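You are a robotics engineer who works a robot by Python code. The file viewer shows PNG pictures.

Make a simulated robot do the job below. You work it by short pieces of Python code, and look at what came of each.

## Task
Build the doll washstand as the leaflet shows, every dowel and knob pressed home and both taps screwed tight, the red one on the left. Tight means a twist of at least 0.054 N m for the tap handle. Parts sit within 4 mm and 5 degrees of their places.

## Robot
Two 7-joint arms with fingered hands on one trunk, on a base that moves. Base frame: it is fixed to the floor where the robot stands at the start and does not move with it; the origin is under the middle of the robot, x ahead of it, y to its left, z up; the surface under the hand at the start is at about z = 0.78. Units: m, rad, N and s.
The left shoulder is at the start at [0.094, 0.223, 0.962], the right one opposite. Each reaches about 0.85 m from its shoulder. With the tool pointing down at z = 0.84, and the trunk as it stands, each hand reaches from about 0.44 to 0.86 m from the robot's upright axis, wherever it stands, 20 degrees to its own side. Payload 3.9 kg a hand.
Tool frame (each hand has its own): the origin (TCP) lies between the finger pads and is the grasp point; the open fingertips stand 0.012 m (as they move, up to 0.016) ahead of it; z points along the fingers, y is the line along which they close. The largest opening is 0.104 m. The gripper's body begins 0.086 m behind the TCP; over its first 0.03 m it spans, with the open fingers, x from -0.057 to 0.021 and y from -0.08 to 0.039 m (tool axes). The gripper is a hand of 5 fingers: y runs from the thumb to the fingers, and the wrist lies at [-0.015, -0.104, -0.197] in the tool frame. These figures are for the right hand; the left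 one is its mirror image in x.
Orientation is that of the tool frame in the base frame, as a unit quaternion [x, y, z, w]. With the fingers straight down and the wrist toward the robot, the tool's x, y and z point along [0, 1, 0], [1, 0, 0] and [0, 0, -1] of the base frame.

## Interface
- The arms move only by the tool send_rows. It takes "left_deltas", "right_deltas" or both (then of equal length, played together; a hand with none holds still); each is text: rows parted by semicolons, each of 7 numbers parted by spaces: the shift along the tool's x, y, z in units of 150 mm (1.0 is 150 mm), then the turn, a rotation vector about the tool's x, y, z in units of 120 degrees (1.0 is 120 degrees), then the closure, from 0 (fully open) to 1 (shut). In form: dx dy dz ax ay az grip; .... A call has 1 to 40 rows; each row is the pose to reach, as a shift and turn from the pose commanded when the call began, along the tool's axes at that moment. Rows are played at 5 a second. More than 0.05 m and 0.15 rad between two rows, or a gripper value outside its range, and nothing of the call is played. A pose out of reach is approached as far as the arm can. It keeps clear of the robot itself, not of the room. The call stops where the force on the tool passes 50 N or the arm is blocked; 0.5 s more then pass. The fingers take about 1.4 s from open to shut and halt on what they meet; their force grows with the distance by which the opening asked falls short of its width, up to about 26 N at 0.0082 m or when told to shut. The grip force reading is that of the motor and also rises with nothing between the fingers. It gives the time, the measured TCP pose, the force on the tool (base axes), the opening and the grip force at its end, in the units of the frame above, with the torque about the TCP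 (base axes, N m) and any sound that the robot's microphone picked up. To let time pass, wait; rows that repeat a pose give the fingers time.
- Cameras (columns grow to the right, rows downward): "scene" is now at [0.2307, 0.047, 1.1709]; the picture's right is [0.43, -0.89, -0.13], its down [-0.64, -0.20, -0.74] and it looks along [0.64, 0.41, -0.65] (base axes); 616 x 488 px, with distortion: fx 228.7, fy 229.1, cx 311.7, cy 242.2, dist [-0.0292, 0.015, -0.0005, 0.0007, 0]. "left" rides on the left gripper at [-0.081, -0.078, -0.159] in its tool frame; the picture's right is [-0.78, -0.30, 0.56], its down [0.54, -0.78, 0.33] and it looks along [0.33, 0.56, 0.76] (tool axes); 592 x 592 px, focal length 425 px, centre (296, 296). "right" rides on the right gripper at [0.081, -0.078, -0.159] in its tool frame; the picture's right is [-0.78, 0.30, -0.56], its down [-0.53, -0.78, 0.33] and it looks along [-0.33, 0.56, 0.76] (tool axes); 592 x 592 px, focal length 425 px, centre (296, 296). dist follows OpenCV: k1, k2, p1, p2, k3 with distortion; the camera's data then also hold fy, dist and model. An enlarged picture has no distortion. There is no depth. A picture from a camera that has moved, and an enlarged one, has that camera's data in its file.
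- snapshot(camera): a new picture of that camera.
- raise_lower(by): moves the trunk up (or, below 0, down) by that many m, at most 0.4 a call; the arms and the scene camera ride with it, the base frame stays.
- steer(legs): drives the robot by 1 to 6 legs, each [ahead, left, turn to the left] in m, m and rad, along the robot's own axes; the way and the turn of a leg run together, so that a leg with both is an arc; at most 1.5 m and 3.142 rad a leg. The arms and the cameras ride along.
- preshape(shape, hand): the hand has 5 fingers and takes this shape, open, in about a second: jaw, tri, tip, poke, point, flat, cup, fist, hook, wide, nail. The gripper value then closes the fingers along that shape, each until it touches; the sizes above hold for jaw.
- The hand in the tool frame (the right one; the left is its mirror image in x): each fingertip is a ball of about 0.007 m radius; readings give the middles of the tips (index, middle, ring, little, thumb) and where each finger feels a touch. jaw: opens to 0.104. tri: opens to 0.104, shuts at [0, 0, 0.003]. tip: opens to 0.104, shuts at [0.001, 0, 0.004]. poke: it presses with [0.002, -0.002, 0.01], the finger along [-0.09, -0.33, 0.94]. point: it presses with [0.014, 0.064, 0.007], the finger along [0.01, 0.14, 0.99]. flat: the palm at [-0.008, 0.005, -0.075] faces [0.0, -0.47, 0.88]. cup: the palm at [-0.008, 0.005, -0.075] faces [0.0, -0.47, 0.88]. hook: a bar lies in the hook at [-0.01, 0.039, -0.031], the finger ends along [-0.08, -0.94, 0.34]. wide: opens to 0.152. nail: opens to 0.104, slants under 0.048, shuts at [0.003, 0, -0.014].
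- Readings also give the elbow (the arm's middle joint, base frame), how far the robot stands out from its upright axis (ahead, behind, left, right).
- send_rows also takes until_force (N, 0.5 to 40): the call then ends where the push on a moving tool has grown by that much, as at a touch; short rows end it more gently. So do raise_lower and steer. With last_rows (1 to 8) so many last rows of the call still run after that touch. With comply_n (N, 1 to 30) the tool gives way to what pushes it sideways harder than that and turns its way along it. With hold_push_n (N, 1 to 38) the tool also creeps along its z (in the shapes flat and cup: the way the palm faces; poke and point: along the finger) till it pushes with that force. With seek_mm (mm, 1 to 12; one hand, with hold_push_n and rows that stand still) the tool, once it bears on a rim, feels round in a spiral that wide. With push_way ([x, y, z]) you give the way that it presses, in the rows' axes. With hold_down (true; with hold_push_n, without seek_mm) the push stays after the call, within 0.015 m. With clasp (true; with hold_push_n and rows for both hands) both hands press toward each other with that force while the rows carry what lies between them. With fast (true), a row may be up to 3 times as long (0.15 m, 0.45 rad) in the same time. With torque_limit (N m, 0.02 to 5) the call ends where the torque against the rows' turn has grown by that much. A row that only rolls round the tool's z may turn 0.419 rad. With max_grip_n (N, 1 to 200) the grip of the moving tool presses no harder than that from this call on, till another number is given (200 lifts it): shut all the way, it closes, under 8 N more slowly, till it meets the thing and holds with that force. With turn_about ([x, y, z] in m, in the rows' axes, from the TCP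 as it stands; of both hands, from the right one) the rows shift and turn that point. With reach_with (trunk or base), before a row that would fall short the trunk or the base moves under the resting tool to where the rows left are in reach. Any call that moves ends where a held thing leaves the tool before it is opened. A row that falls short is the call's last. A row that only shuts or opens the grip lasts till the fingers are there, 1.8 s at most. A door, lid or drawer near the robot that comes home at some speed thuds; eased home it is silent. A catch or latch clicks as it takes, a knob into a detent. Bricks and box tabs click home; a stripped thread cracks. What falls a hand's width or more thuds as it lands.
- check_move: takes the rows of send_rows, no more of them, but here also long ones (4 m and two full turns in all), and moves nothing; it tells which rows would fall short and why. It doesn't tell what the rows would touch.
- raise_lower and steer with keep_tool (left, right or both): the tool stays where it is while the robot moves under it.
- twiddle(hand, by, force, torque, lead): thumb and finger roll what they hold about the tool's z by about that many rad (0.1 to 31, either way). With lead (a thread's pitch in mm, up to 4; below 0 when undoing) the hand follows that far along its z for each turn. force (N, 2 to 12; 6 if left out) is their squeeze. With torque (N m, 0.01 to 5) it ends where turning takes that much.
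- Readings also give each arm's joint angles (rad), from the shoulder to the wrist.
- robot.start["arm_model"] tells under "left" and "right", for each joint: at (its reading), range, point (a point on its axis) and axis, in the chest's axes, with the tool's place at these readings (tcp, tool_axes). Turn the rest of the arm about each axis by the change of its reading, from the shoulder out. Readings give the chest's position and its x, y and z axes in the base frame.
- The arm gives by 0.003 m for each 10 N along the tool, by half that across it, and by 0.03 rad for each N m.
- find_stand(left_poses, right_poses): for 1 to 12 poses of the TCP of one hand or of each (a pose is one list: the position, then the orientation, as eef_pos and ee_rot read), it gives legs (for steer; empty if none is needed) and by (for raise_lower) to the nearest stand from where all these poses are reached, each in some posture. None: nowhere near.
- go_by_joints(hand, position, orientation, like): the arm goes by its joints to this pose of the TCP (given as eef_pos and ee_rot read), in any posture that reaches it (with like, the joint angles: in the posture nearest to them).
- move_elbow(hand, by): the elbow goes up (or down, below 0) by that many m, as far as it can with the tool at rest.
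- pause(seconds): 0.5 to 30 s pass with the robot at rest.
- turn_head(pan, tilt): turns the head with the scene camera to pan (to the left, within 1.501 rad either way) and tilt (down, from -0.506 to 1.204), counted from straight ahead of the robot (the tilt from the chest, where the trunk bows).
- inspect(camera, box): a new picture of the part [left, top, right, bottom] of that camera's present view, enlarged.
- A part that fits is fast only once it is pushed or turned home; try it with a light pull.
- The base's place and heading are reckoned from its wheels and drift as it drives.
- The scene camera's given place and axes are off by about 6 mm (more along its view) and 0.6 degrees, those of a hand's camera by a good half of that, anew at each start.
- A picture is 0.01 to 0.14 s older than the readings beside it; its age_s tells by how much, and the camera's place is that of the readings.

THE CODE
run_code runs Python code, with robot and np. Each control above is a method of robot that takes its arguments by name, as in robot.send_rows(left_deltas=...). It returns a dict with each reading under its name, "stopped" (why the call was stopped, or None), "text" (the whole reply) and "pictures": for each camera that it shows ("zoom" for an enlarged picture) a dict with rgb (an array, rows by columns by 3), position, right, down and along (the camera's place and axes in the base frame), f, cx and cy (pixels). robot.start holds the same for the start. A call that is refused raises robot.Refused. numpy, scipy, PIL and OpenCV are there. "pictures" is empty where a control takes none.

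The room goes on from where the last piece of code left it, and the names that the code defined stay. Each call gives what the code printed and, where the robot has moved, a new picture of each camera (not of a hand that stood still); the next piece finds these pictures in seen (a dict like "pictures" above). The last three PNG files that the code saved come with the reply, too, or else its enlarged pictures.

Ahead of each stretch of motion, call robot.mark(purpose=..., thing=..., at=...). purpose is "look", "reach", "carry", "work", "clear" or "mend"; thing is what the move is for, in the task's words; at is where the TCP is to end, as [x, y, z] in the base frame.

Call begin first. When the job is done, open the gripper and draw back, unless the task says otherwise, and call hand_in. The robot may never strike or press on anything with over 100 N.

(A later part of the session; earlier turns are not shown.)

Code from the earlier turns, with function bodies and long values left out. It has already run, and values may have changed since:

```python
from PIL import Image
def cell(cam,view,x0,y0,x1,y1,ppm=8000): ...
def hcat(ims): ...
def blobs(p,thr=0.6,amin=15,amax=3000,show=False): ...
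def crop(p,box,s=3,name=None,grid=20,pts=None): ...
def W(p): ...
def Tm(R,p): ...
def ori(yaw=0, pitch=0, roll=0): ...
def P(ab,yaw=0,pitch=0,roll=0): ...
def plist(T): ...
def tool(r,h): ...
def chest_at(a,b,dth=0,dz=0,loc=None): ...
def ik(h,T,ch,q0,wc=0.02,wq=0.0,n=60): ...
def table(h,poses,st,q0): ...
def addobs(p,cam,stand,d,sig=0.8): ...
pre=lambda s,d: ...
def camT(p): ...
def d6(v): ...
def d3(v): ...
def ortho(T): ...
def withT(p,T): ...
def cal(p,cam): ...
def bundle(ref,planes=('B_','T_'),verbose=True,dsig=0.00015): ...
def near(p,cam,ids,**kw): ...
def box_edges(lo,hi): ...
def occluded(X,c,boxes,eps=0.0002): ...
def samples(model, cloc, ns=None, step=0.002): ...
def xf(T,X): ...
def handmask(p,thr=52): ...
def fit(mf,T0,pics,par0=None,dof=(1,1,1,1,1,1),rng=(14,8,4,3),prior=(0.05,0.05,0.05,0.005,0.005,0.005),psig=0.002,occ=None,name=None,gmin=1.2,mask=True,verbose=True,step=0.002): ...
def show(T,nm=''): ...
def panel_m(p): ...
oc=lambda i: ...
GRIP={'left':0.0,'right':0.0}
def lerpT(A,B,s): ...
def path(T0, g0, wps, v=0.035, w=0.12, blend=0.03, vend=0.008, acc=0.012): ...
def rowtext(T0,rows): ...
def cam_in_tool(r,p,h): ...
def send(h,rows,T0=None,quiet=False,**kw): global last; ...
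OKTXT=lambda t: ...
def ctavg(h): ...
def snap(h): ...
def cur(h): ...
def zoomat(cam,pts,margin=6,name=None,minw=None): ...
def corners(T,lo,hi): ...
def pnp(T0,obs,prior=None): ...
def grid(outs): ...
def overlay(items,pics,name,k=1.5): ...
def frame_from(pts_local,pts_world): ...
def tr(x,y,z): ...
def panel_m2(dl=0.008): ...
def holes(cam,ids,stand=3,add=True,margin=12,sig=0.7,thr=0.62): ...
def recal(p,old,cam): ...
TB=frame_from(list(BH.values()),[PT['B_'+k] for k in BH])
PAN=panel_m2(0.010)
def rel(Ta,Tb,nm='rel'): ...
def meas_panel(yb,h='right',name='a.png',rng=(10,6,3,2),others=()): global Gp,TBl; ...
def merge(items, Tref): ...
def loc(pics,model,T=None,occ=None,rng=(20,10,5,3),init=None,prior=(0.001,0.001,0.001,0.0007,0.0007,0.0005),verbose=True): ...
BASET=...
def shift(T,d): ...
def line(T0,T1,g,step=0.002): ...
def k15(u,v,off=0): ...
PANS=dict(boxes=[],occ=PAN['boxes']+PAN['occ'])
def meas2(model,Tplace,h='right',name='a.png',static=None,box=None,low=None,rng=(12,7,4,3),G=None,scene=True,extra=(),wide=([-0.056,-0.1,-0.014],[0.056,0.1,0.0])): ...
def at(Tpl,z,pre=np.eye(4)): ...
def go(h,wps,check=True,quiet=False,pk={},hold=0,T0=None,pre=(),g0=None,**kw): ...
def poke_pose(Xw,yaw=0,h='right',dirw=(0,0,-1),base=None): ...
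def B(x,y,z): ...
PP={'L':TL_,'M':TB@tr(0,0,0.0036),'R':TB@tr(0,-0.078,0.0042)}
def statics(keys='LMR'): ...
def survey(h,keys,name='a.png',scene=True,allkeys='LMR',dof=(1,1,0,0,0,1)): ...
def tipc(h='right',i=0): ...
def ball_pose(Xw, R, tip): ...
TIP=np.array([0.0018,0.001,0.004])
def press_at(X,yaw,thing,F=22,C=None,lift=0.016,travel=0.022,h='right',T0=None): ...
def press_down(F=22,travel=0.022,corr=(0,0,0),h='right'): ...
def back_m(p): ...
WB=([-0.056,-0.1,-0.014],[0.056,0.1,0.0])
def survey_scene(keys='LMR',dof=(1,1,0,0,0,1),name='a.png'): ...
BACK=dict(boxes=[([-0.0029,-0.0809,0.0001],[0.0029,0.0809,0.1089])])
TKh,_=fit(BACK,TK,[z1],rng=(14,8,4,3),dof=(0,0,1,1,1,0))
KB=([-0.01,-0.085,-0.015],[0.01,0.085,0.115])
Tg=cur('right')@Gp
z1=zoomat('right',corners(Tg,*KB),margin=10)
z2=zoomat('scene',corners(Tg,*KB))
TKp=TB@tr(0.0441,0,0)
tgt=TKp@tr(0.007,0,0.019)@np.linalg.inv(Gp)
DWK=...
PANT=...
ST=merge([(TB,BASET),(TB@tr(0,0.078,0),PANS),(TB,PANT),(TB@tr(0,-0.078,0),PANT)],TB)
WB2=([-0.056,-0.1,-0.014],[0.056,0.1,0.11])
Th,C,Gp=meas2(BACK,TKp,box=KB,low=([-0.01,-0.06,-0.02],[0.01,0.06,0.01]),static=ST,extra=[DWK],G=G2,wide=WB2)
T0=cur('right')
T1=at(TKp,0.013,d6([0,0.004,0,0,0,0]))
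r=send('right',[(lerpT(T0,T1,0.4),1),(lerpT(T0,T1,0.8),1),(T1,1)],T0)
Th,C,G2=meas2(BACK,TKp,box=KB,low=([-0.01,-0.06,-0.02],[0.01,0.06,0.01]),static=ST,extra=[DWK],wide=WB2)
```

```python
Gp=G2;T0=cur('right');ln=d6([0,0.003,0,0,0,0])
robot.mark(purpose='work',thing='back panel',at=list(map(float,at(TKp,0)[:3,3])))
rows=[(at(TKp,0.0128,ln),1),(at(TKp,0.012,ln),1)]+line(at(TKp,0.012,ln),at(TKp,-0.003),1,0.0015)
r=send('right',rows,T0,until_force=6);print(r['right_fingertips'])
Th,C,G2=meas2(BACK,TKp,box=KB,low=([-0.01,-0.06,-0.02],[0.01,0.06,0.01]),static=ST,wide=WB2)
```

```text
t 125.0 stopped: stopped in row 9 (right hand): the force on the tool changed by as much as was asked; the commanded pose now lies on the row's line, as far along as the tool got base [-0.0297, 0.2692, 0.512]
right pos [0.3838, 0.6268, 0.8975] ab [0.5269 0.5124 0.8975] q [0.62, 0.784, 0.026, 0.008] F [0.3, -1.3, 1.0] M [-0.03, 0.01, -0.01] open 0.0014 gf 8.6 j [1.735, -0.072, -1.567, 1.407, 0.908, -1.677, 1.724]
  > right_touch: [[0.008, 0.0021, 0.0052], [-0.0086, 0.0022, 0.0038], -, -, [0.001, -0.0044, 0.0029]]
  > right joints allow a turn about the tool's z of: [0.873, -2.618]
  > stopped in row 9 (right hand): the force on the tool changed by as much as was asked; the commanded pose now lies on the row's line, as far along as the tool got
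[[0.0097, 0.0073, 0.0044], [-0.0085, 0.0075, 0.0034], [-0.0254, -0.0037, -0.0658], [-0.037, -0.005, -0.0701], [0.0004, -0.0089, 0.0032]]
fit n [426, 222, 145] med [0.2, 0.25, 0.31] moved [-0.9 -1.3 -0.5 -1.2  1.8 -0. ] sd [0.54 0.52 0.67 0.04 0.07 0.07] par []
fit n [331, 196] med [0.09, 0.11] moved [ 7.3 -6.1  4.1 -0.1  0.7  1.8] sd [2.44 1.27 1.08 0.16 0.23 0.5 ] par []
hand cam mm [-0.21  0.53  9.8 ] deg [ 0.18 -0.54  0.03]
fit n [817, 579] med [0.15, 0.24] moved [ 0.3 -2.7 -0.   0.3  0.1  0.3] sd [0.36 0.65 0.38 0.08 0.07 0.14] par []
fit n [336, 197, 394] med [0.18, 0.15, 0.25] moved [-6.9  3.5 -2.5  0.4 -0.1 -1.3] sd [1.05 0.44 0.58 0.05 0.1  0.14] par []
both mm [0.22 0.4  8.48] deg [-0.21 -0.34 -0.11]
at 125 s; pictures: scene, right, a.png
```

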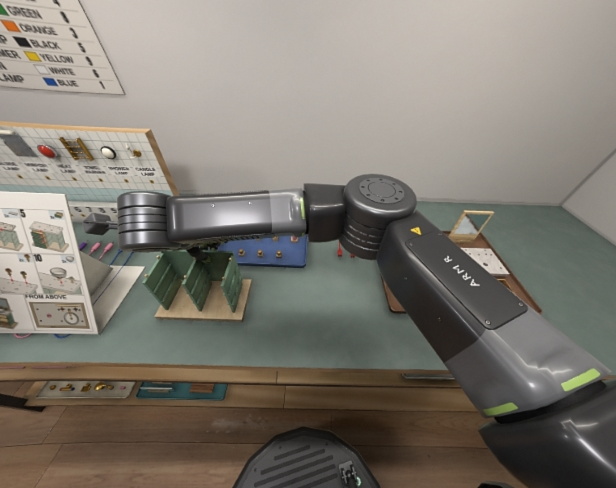

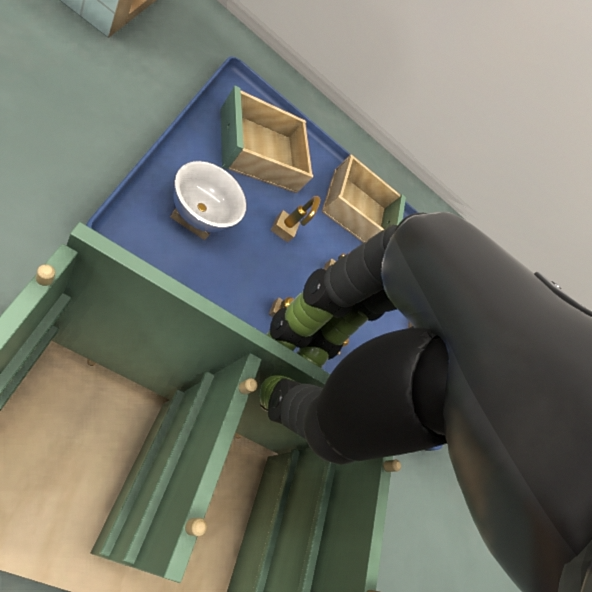

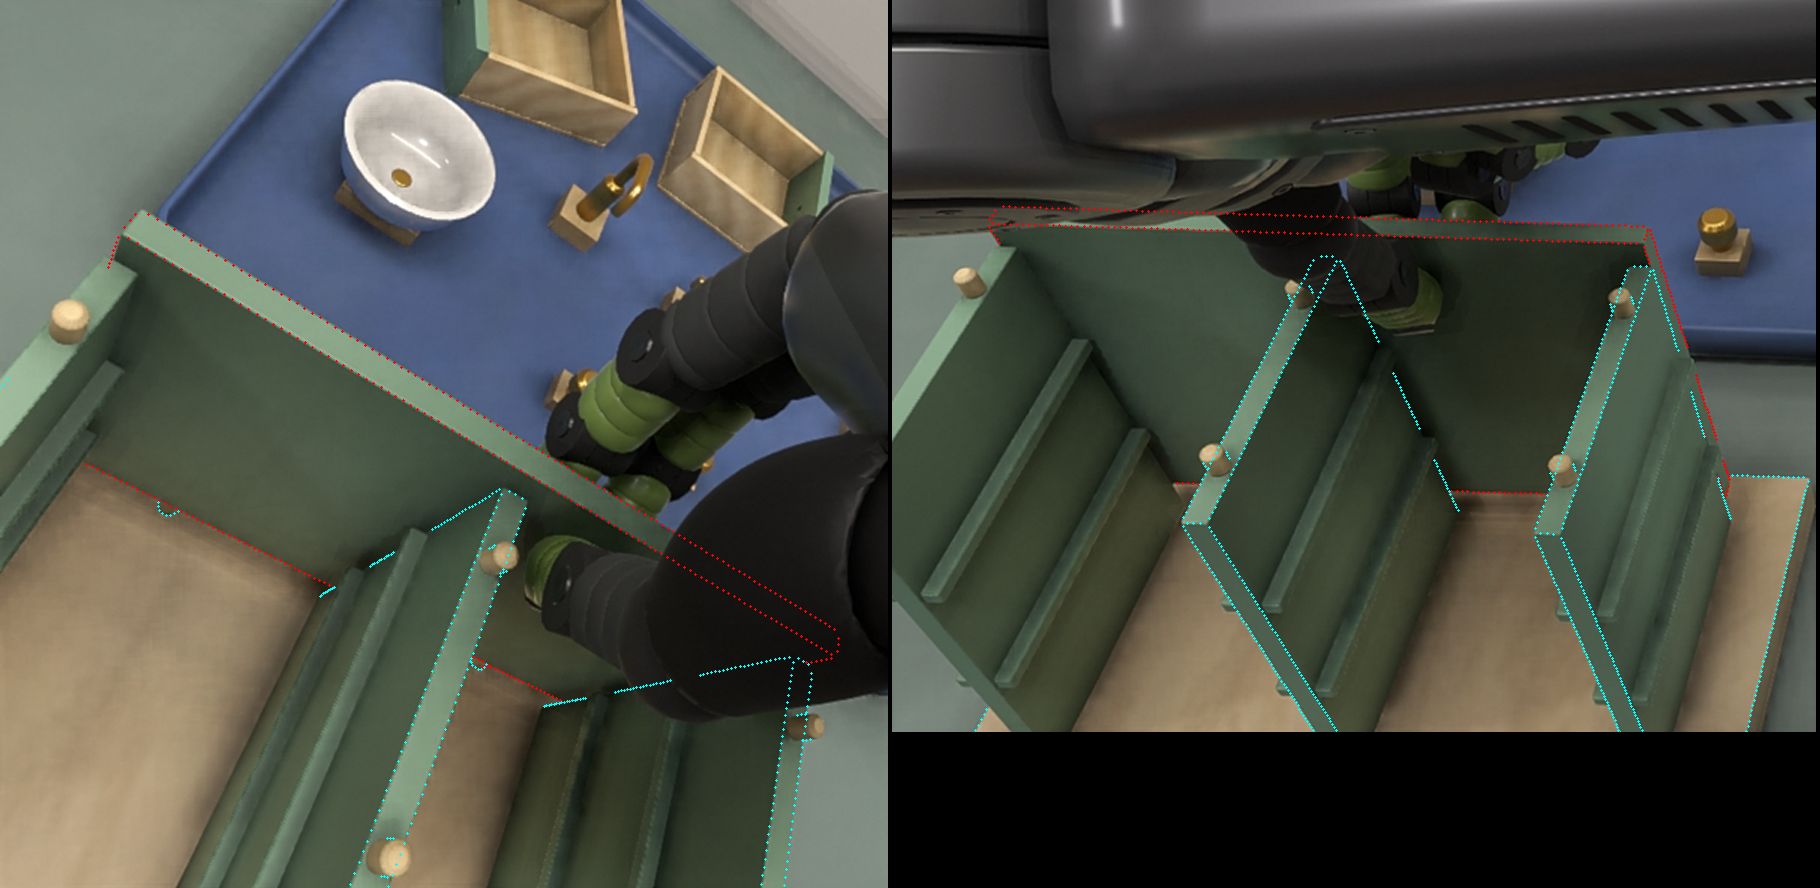

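```python
za=zoomat('right',[B(0.044,0.05,0)],minw=60);zb_=zoomat('right',[B(0.044,-0.05,0)],minw=60);zc=zoomat('right',[B(0.03,-0.008,0.11)],minw=110);zd=zoomat('scene',[B(0.03,-0.008,0.11)],minw=50)
Image.fromarray(grid([za['rgb'],zb_['rgb'],zc['rgb'],zd['rgb']])).save('a.png')
```

```text
at 125 s; pictures: a.png
```

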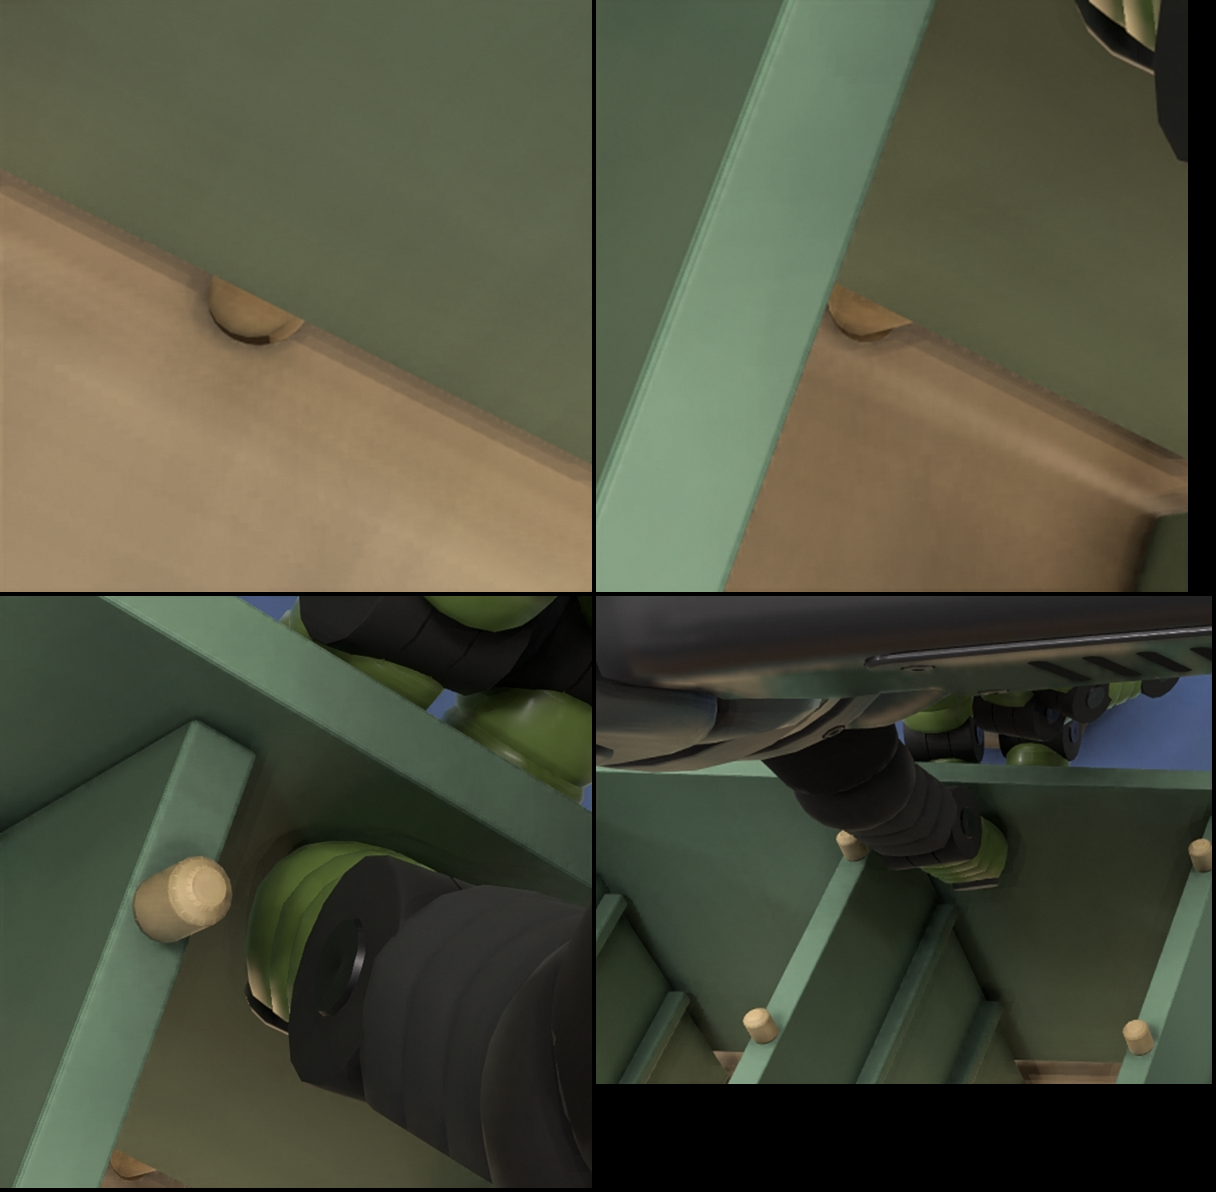

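```python
Gp=G2;T0=cur('right');ln=d6([0,0.002,0,0,0,0])
zs=np.arange(0.0085,-0.0025,-0.001)
rows=[(at(TKp@tr(0.0003*np.sin(i*1.6),-0.0003-0.0006*np.cos(i*1.6),0),z,ln),1) for i,z in enumerate(zs)]
r=send('right',rows,T0,until_force=8);print(r['right_fingertips'])
Th,C,G2=meas2(BACK,TKp,box=KB,low=([-0.01,-0.06,-0.02],[0.01,0.06,0.01]),static=ST,wide=WB2)
```

```text
t 127.8 stopped: stopped in row 11 (right hand): the force on the tool changed by as much as was asked; the commanded pose now lies on the row's line, as far along as the tool got base [-0.0297, 0.2692, 0.512]
right pos [0.3842, 0.6271, 0.8947] ab [0.5274 0.5126 0.8947] q [0.62, 0.784, 0.026, 0.002] F [0.5, 1.1, 3.9] M [0.01, 0.0, 0.01] open 0.0004 gf 9.2 j [1.719, -0.063, -1.564, 1.408, 0.901, -1.667, 1.723]
  > right_touch: [[0.008, 0.0024, 0.0037], [-0.0086, 0.0023, 0.0037], -, -, [0.0015, -0.0037, 0.0029]]
  > right joints allow a turn about the tool's z of: [0.873, -2.618]
  > stopped in row 11 (right hand): the force on the tool changed by as much as was asked; the commanded pose now lies on the row's line, as far along as the tool got
[[0.0095, 0.0058, 0.0042], [-0.0088, 0.0068, 0.0043], [-0.0254, -0.0037, -0.0658], [-0.037, -0.005, -0.0701], [0.0012, -0.0099, 0.0033]]
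fit n [346, 209, 133] med [0.19, 0.24, 0.27] moved [ 0.6 -0.1  0.1 -0.3  1.5  1.2] sd [0.54 0.5  0.58 0.04 0.07 0.07] par []
fit n [314, 194] med [0.08, 0.09] moved [ -1.7 -10.2   1.1  -0.7  -0.9   2.3] sd [2.05 1.14 0.96 0.14 0.15 0.43] par []
hand cam mm [-0.36  0.14  6.03] deg [ 0.01 -0.39 -0.03]
fit n [823, 595] med [0.19, 0.28] moved [ 0.4 -2.1  0.2  0.5  0.4 -0.4] sd [0.38 0.69 0.39 0.08 0.07 0.14] par []
fit n [316, 193, 428] med [0.12, 0.18, 0.29] moved [-1.6  2.9 -0.7  0.3  0.1 -1.1] sd [1.13 0.46 0.7  0.05 0.1  0.14] par []
both mm [-0.03  0.21  4.91] deg [-0.08 -0.22 -0.07]
at 128 s; pictures: scene, right, a.png
```

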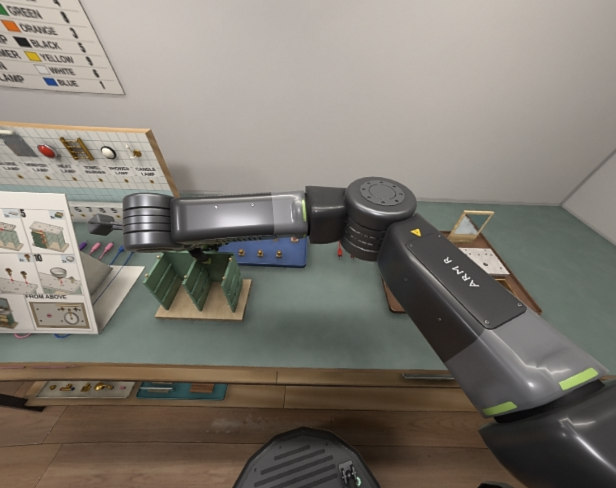

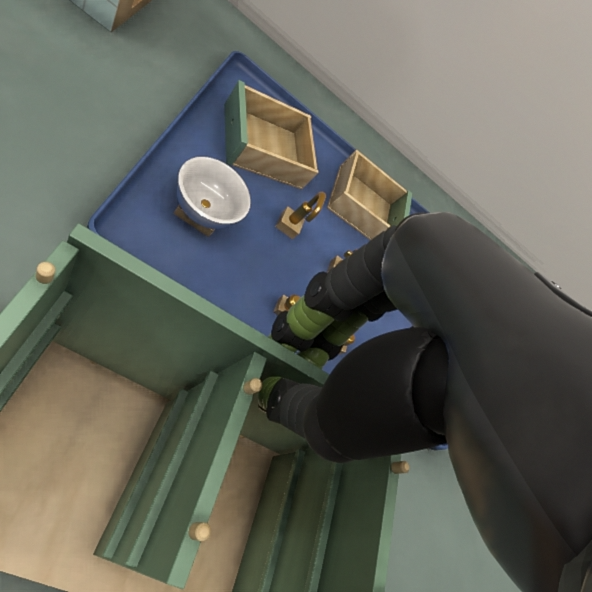

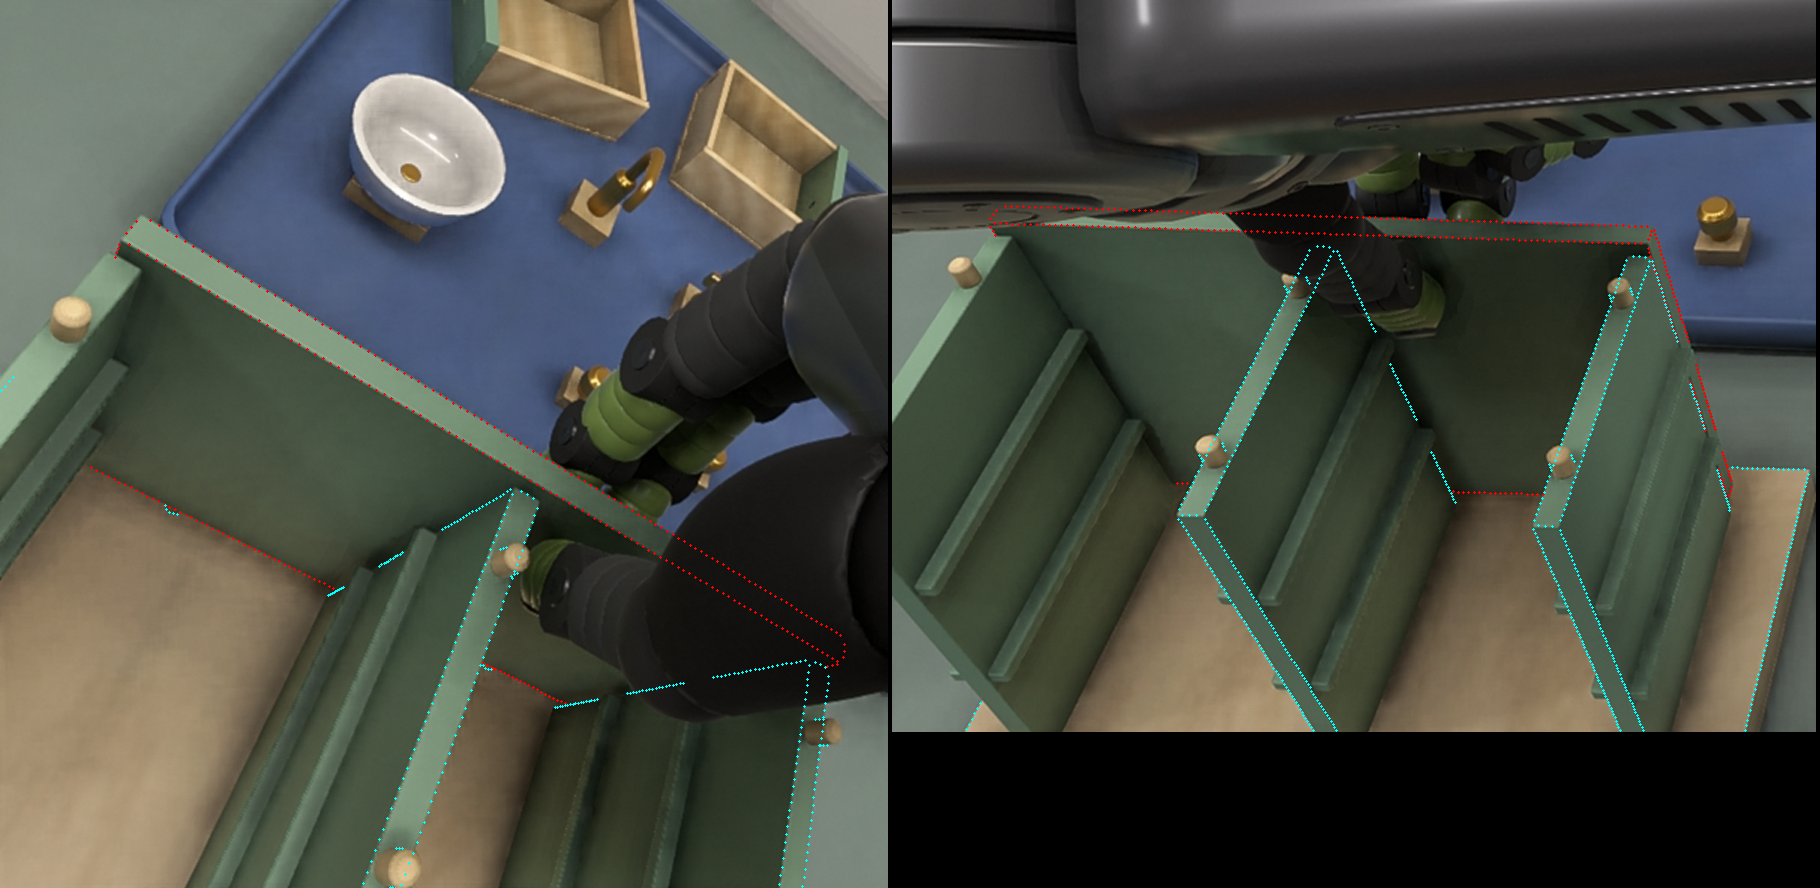

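```python
TKn=Th;T0=C@cur('right');T1=shift(T0,[0,0,0.002])
X=xf(TKn,np.array([[0,0,0.109]]))[0];tg=ball_pose(X,poke_pose([0,0,0],15)[:3,:3],TIP)
robot.mark(purpose='clear',thing='back panel',at=list(map(float,shift(tg,[0,0,0.035])[:3,3])))
r=go('right',[(shift(T1,[0,0,0.042]),0.8,0.02),(shift(tg,[0,0,0.035]),0.8)],T0=T0,pre=[(T1,0.9),(T1,0.8),(T1,0.8)],pk=dict(blend=0.01))
last=robot.preshape(shape='poke',hand='right');GRIP['right']=0
def locate(h,static,extra=(),occ=None,box=None):
    pics=[zoomat(h,corners(TB,*(box or WB2)))]+[zoomat(h,e) for e in extra]
    return loc(pics,static,occ=occ)
pics,C=locate('right',ST,[corners(TKn,*KB)],occ=[(TKn,BACK)])
TKn,_=fit(BACK,TKn,pics[1:],rng=(10,6,3),dof=(1,1,0,0,0,1),occ=[(TB,ST)]);rel(TKp,TKn)
X=xf(TKn,np.array([[0,0,0.109]]))[0];tg=ball_pose(X,poke_pose([0,0,0],15)[:3,:3],TIP)
robot.mark(purpose='work',thing='back panel',at=list(map(float,tg[:3,3])))
r=go('right',[(shift(tg,[0,0,0.003]),0,0.012)],T0=C@cur('right'))
pics,C=locate('right',ST,[corners(TKn,*KB)],occ=[(TKn,BACK)])
d=xf(np.linalg.inv(TKn)@C@cur('right'),TIP[None])[0];print('tip in back',d*1000)
overlay([(TKn,BACK),(TB,ST)],pics,'a.png')
```

```text
t 131.1 stopped: None base [-0.0297, 0.2692, 0.512]
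right pos [0.3784, 0.6413, 0.9551] ab [0.5253 0.5277 0.9551] q [0.497, 0.85, 0.169, 0.045] F [-0.3, 0.3, 0.0] M [0.0, -0.01, -0.04] open 0.0187 gf 0.1 j [1.799, 0.028, -1.593, 1.658, 0.677, -1.538, 1.696]
  > right joints allow a turn about the tool's z of: [1.396, -2.967]
   rows 10 err mm [-1.3 -1.   0.1] mrad [-3.  1. -0.]
fit n [277, 275] med [0.18, 0.24] moved [ 1.4 -0.7 -1.6 -1.8  0.2  0.7] sd [0.97 1.04 0.62 0.11 0.12 0.14] par []
fit n [209] med [0.2] moved [-0.5  5.3  0.   0.   0.   0.3] sd [0.75 0.84 0.   0.   0.   0.11] par []
rel mm [-0.03  0.21  5.17] deg [-0.11  0.08 -0.07]
t 133.9 stopped: None base [-0.0297, 0.2692, 0.512]
right pos [0.3786, 0.6427, 0.9224] ab [0.5258 0.5291 0.9224] q [0.497, 0.85, 0.169, 0.045] F [-0.6, 0.6, -0.5] M [0.0, 0.01, 0.03] open 0.0 gf 0.0 j [1.763, 0.024, -1.648, 1.663, 0.632, -1.513, 1.744]
  > right joints allow a turn about the tool's z of: [1.396, -1.222]
   rows 3 err mm [-0.6 -1.8 -1.9] mrad [-3.  2. -2.]
fit n [300, 302] med [0.18, 0.21] moved [ 1.1 -0.2 -0.3 -0.8 -1.  -0.6] sd [0.93 0.76 0.47 0.1  0.11 0.11] par []
tip in back [  0.2797  -0.6733 117.7025]
at 134 s; pictures: scene, right, a.png
```

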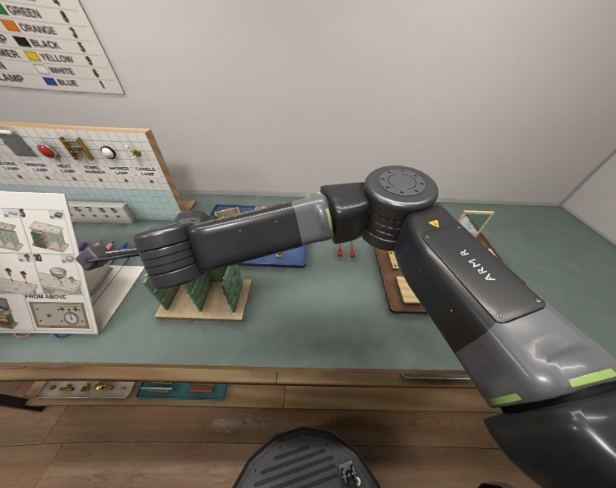

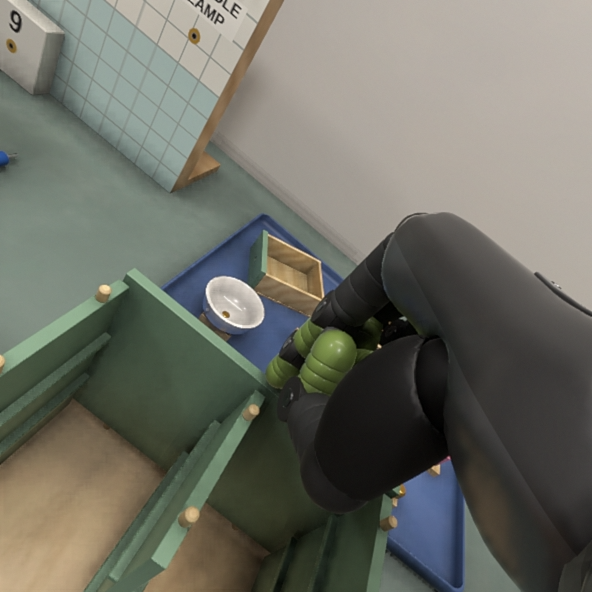

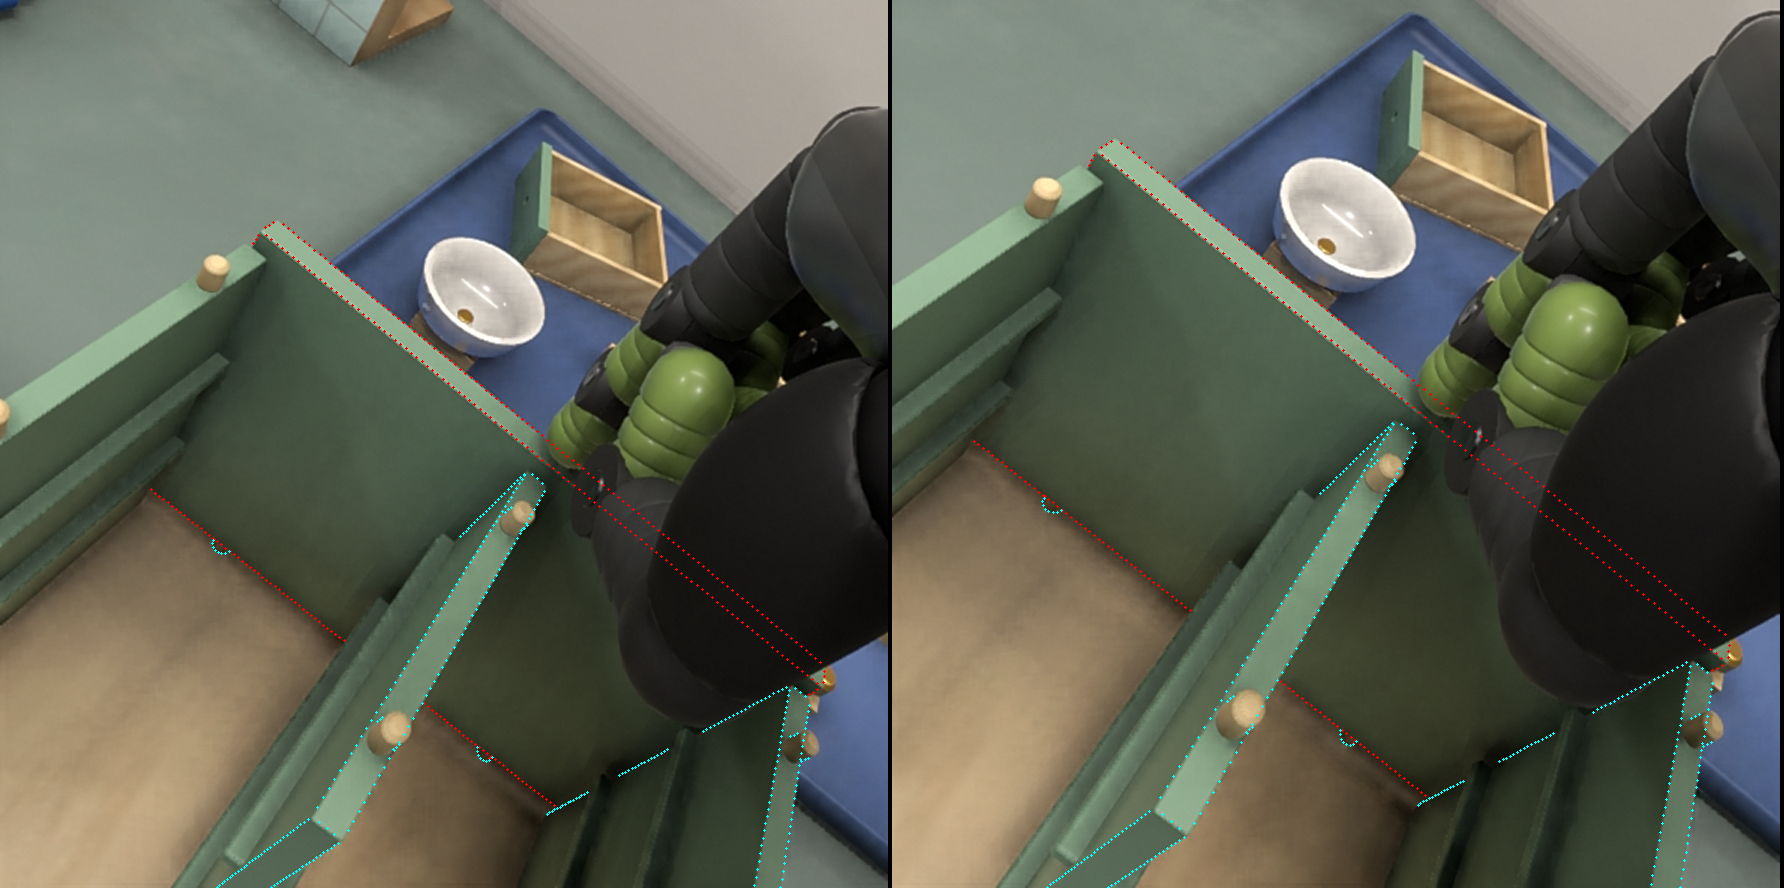

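```python
T0=cur('right');T1=shift(T0,[0,0.009,0.0005])
rows=[(T1,0)]+line(T1,shift(T1,[0,0,-0.024]),0,0.002)
r=send('right',rows,T0,until_force=24)
TKn=TKp@tr(0,0,0.0005)
pics,C=locate('right',ST,[corners(TKn,*KB)],occ=[(TKn,BACK)])
TKn,_=fit(BACK,TKn,pics[1:],rng=(8,5,3),dof=(1,1,0,0,0,1),occ=[(TB,ST)]);rel(TKp,TKn)
overlay([(TKn,BACK),(TB,ST)],pics[1:],'a.png')
```

```text
t 137.2 stopped: None base [-0.0297, 0.2692, 0.512]
right pos [0.3752, 0.6511, 0.9113] ab [0.5246 0.538  0.9113] q [0.497, 0.848, 0.176, 0.045] F [-0.5, 0.2, 18.6] M [0.02, -0.01, -0.01] open 0.0 gf 0.1 j [1.73, -0.002, -1.66, 1.63, 0.59, -1.503, 1.756]
  > right_touch: [[0.0024, 0.0006, 0.0072], -, -, -, -]
  > right joints allow a turn about the tool's z of: [1.222, -1.222]
  > heard: snap
fit n [271, 267] med [0.16, 0.2] moved [ 2.9  3.7  0.3 -0.4  1.1 -0.5] sd [1.08 1.24 0.46 0.16 0.14 0.14] par []
fit n [134] med [0.27] moved [ -3.4 -11.1   0.    0.    0.    0.4] sd [1.16 1.16 0.   0.   0.   0.09] par []
rel mm [0.   0.   0.88] deg [-0.19 -0.63  0.  ]
at 137 s; pictures: scene, right, a.png
```

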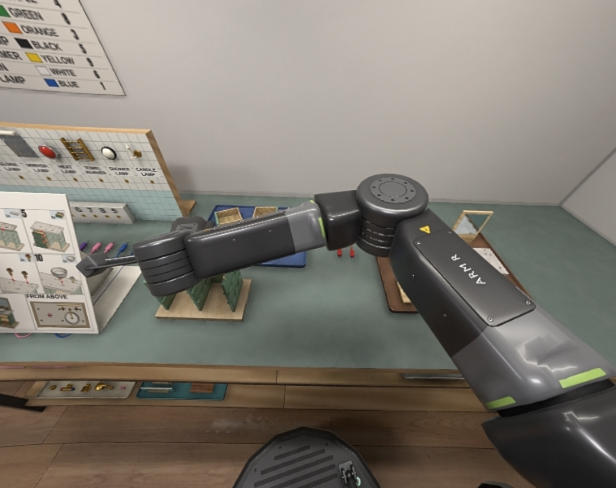

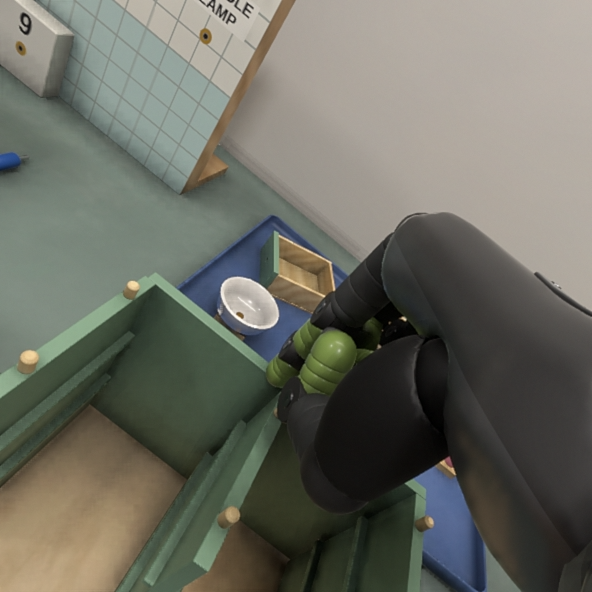

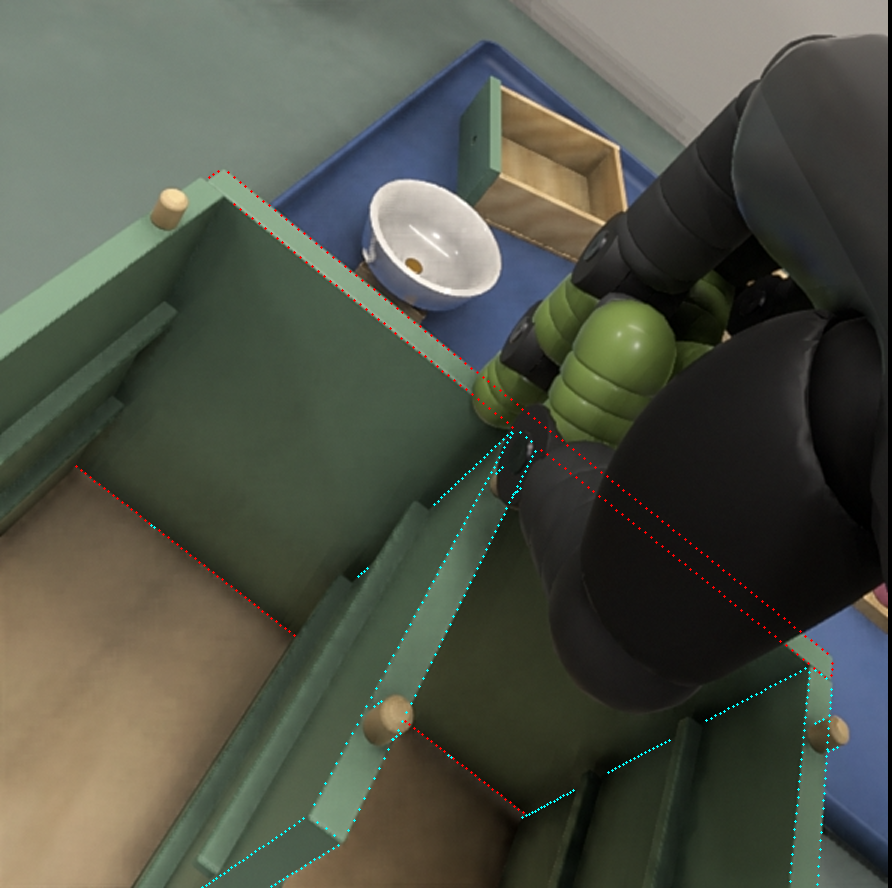

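```python
BACK['boxes']=[([-0.0029,-0.0809,0.0001],[0.0029,0.0809,0.1099])]
BACKS=dict(occ=BACK['boxes'],lines=[e for e in box_edges(np.array([-0.0029,-0.0809,0]),np.array([0.0029,0.0809,0.1099])) if min(e[0][2],e[1][2])>0.05])
Rp=poke_pose([0,0,0],22)[:3,:3]
def tipat(x,y,z,R=None): 
    R=Rp if R is None else R;return Tm(R,B(x,y,z)-R@TIP)
T0=shift(C@cur('right'),[0,0,-0.0125])   # commanded pose lies below the loaded tool
robot.mark(purpose='mend',thing='left side panel',at=list(map(float,tipat(0,0.087,0.105)[:3,3])))
r=go('right',[(shift(T0,[0,0,0.034]),0,0.015),(tipat(0.005,0.095,0.140),0),(tipat(0,0.098,0.106),0,0.012)],T0=T0,pk=dict(blend=0.008))
ST=merge([(TB,BASET),(TB@tr(0,0.078,0),PANS),(TB,PANT),(TB@tr(0,-0.078,0),PANT),(TKp,dict(occ=BACK['boxes']))],TB)
def lean_L():
    pics,C=locate('right',ST,[corners(PP['L'],[-0.043,-0.008,-0.005],[0.043,0.008,0.12])])
    PP['L'],_=fit(PAN,TB@tr(0,0.078,0)@d6([-0.007,0,0,0,0,0]),pics[1:],rng=(12,7,4,3),step=0.001,dof=(1,1,0,0,0,1),verbose=False);rel(TB@tr(0,0.078,0),PP['L'],'L')
    print('tip in base',xf(np.linalg.inv(TB)@C@cur('right'),TIP[None])[0]*1000);overlay([(PP['L'],PAN),(TB,ST)],pics,'a.png');return C
C=lean_L()
```

```text
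t 139.7 stopped: None base [-0.0297, 0.2692, 0.512]
right pos [0.3135, 0.7269, 0.905] ab [0.4836 0.6267 0.905 ] q [0.447, 0.879, 0.16, 0.035] F [-0.1, 0.7, -0.4] M [0.01, 0.0, 0.0] open 0.0 gf 0.1 j [1.695, -0.25, -1.62, 1.36, 0.602, -1.421, 1.627]
  > right joints allow a turn about the tool's z of: [0.349, -2.269]
   rows 10 err mm [0.3 0.4 1.9] mrad [ 16. -11.   2.]
fit n [221, 84] med [0.19, 0.16] moved [ 2.6 -0.7 -0.7 -1.1  0.5  1.8] sd [1.69 1.54 0.76 0.1  0.03 0.22] par []
L mm [ 0.   -0.   -0.05] deg [-0.66 -0.07  0.  ]
tip in base [  1.3264  98.2019 105.8601]
at 140 s; pictures: scene, right, a.png
```

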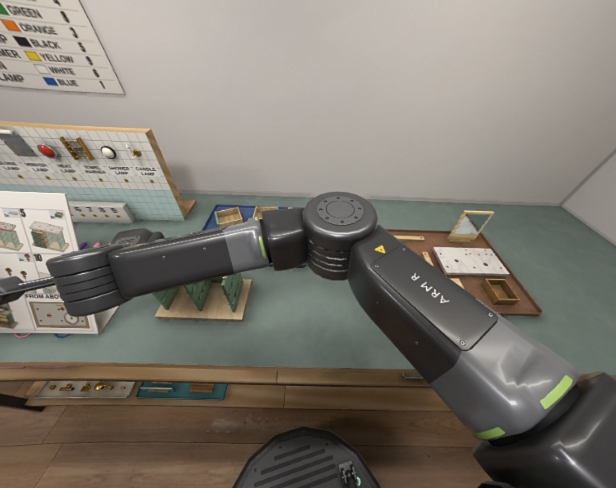

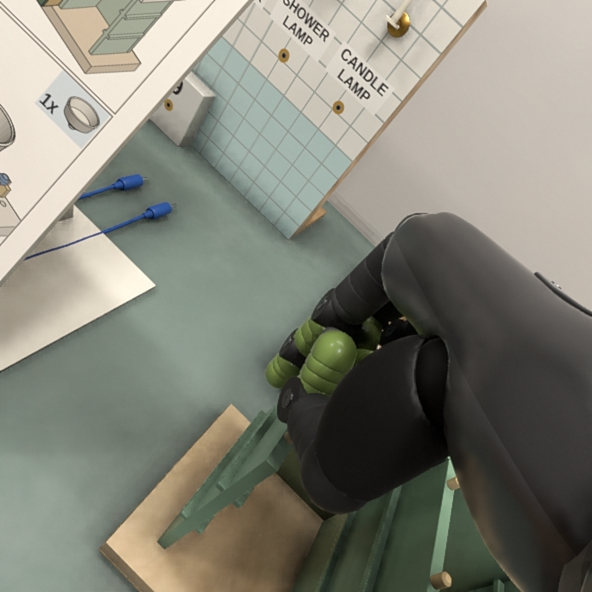

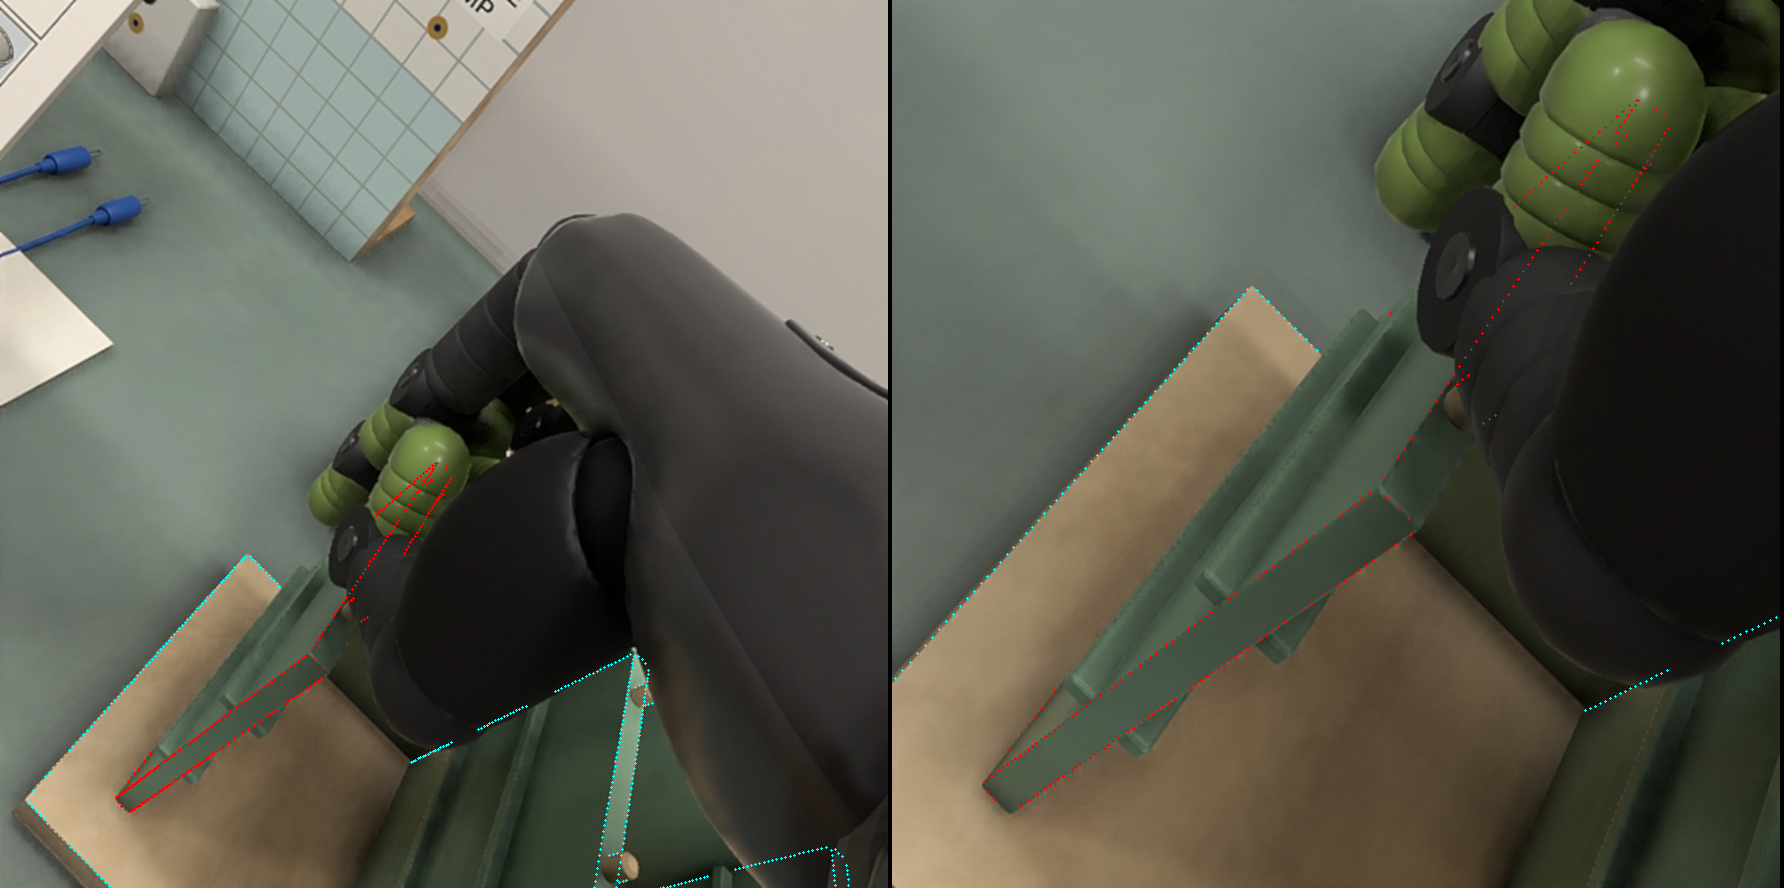

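```python
T0=cur('right');T1=shift(T0,[0,-0.007,0])
r=send('right',line(T0,T1,0,0.0035)+line(T1,shift(T1,[0,-0.006,0]),0,0.001),T0,until_force=2.5);print(r.get('right_touch'))
C=lean_L()
ps=[zoomat('scene',corners(TB,*WB))];T_,_=fit(BASET,TB,ps,dof=(0,0,1,1,1,0),rng=(8,4),occ=[(TB,ST)]);rel(TB,T_,'base by scene')
```

```text
t 141.6 stopped: None base [-0.0297, 0.2692, 0.512]
right pos [0.3169, 0.7149, 0.9052] ab [0.4839 0.6143 0.9052] q [0.445, 0.88, 0.16, 0.035] F [-0.1, 1.1, 0.6] M [0.01, -0.01, 0.01] open 0.0 gf 0.0 j [1.693, -0.209, -1.618, 1.421, 0.597, -1.438, 1.637]
  > right joints allow a turn about the tool's z of: [0.524, -1.222]
None
fit n [226, 77] med [0.17, 0.13] moved [ 1.2 -0.1 -2.  -1.1 -0.3  0.1] sd [1.63 0.85 0.61 0.09 0.03 0.24] par []
L mm [0.   0.   0.13] deg [ 0.69 -0.1  -0.  ]
tip in base [  2.0853  85.7449 105.9653]
fit n [182] med [0.06] moved [0.  0.  0.3 0.4 0.2 0. ] sd [0.   0.   0.68 0.04 0.05 0.  ] par []
base by scene mm [0.44 0.15 0.  ] deg [0.   0.   0.02]
at 142 s; pictures: scene, right, a.png
```

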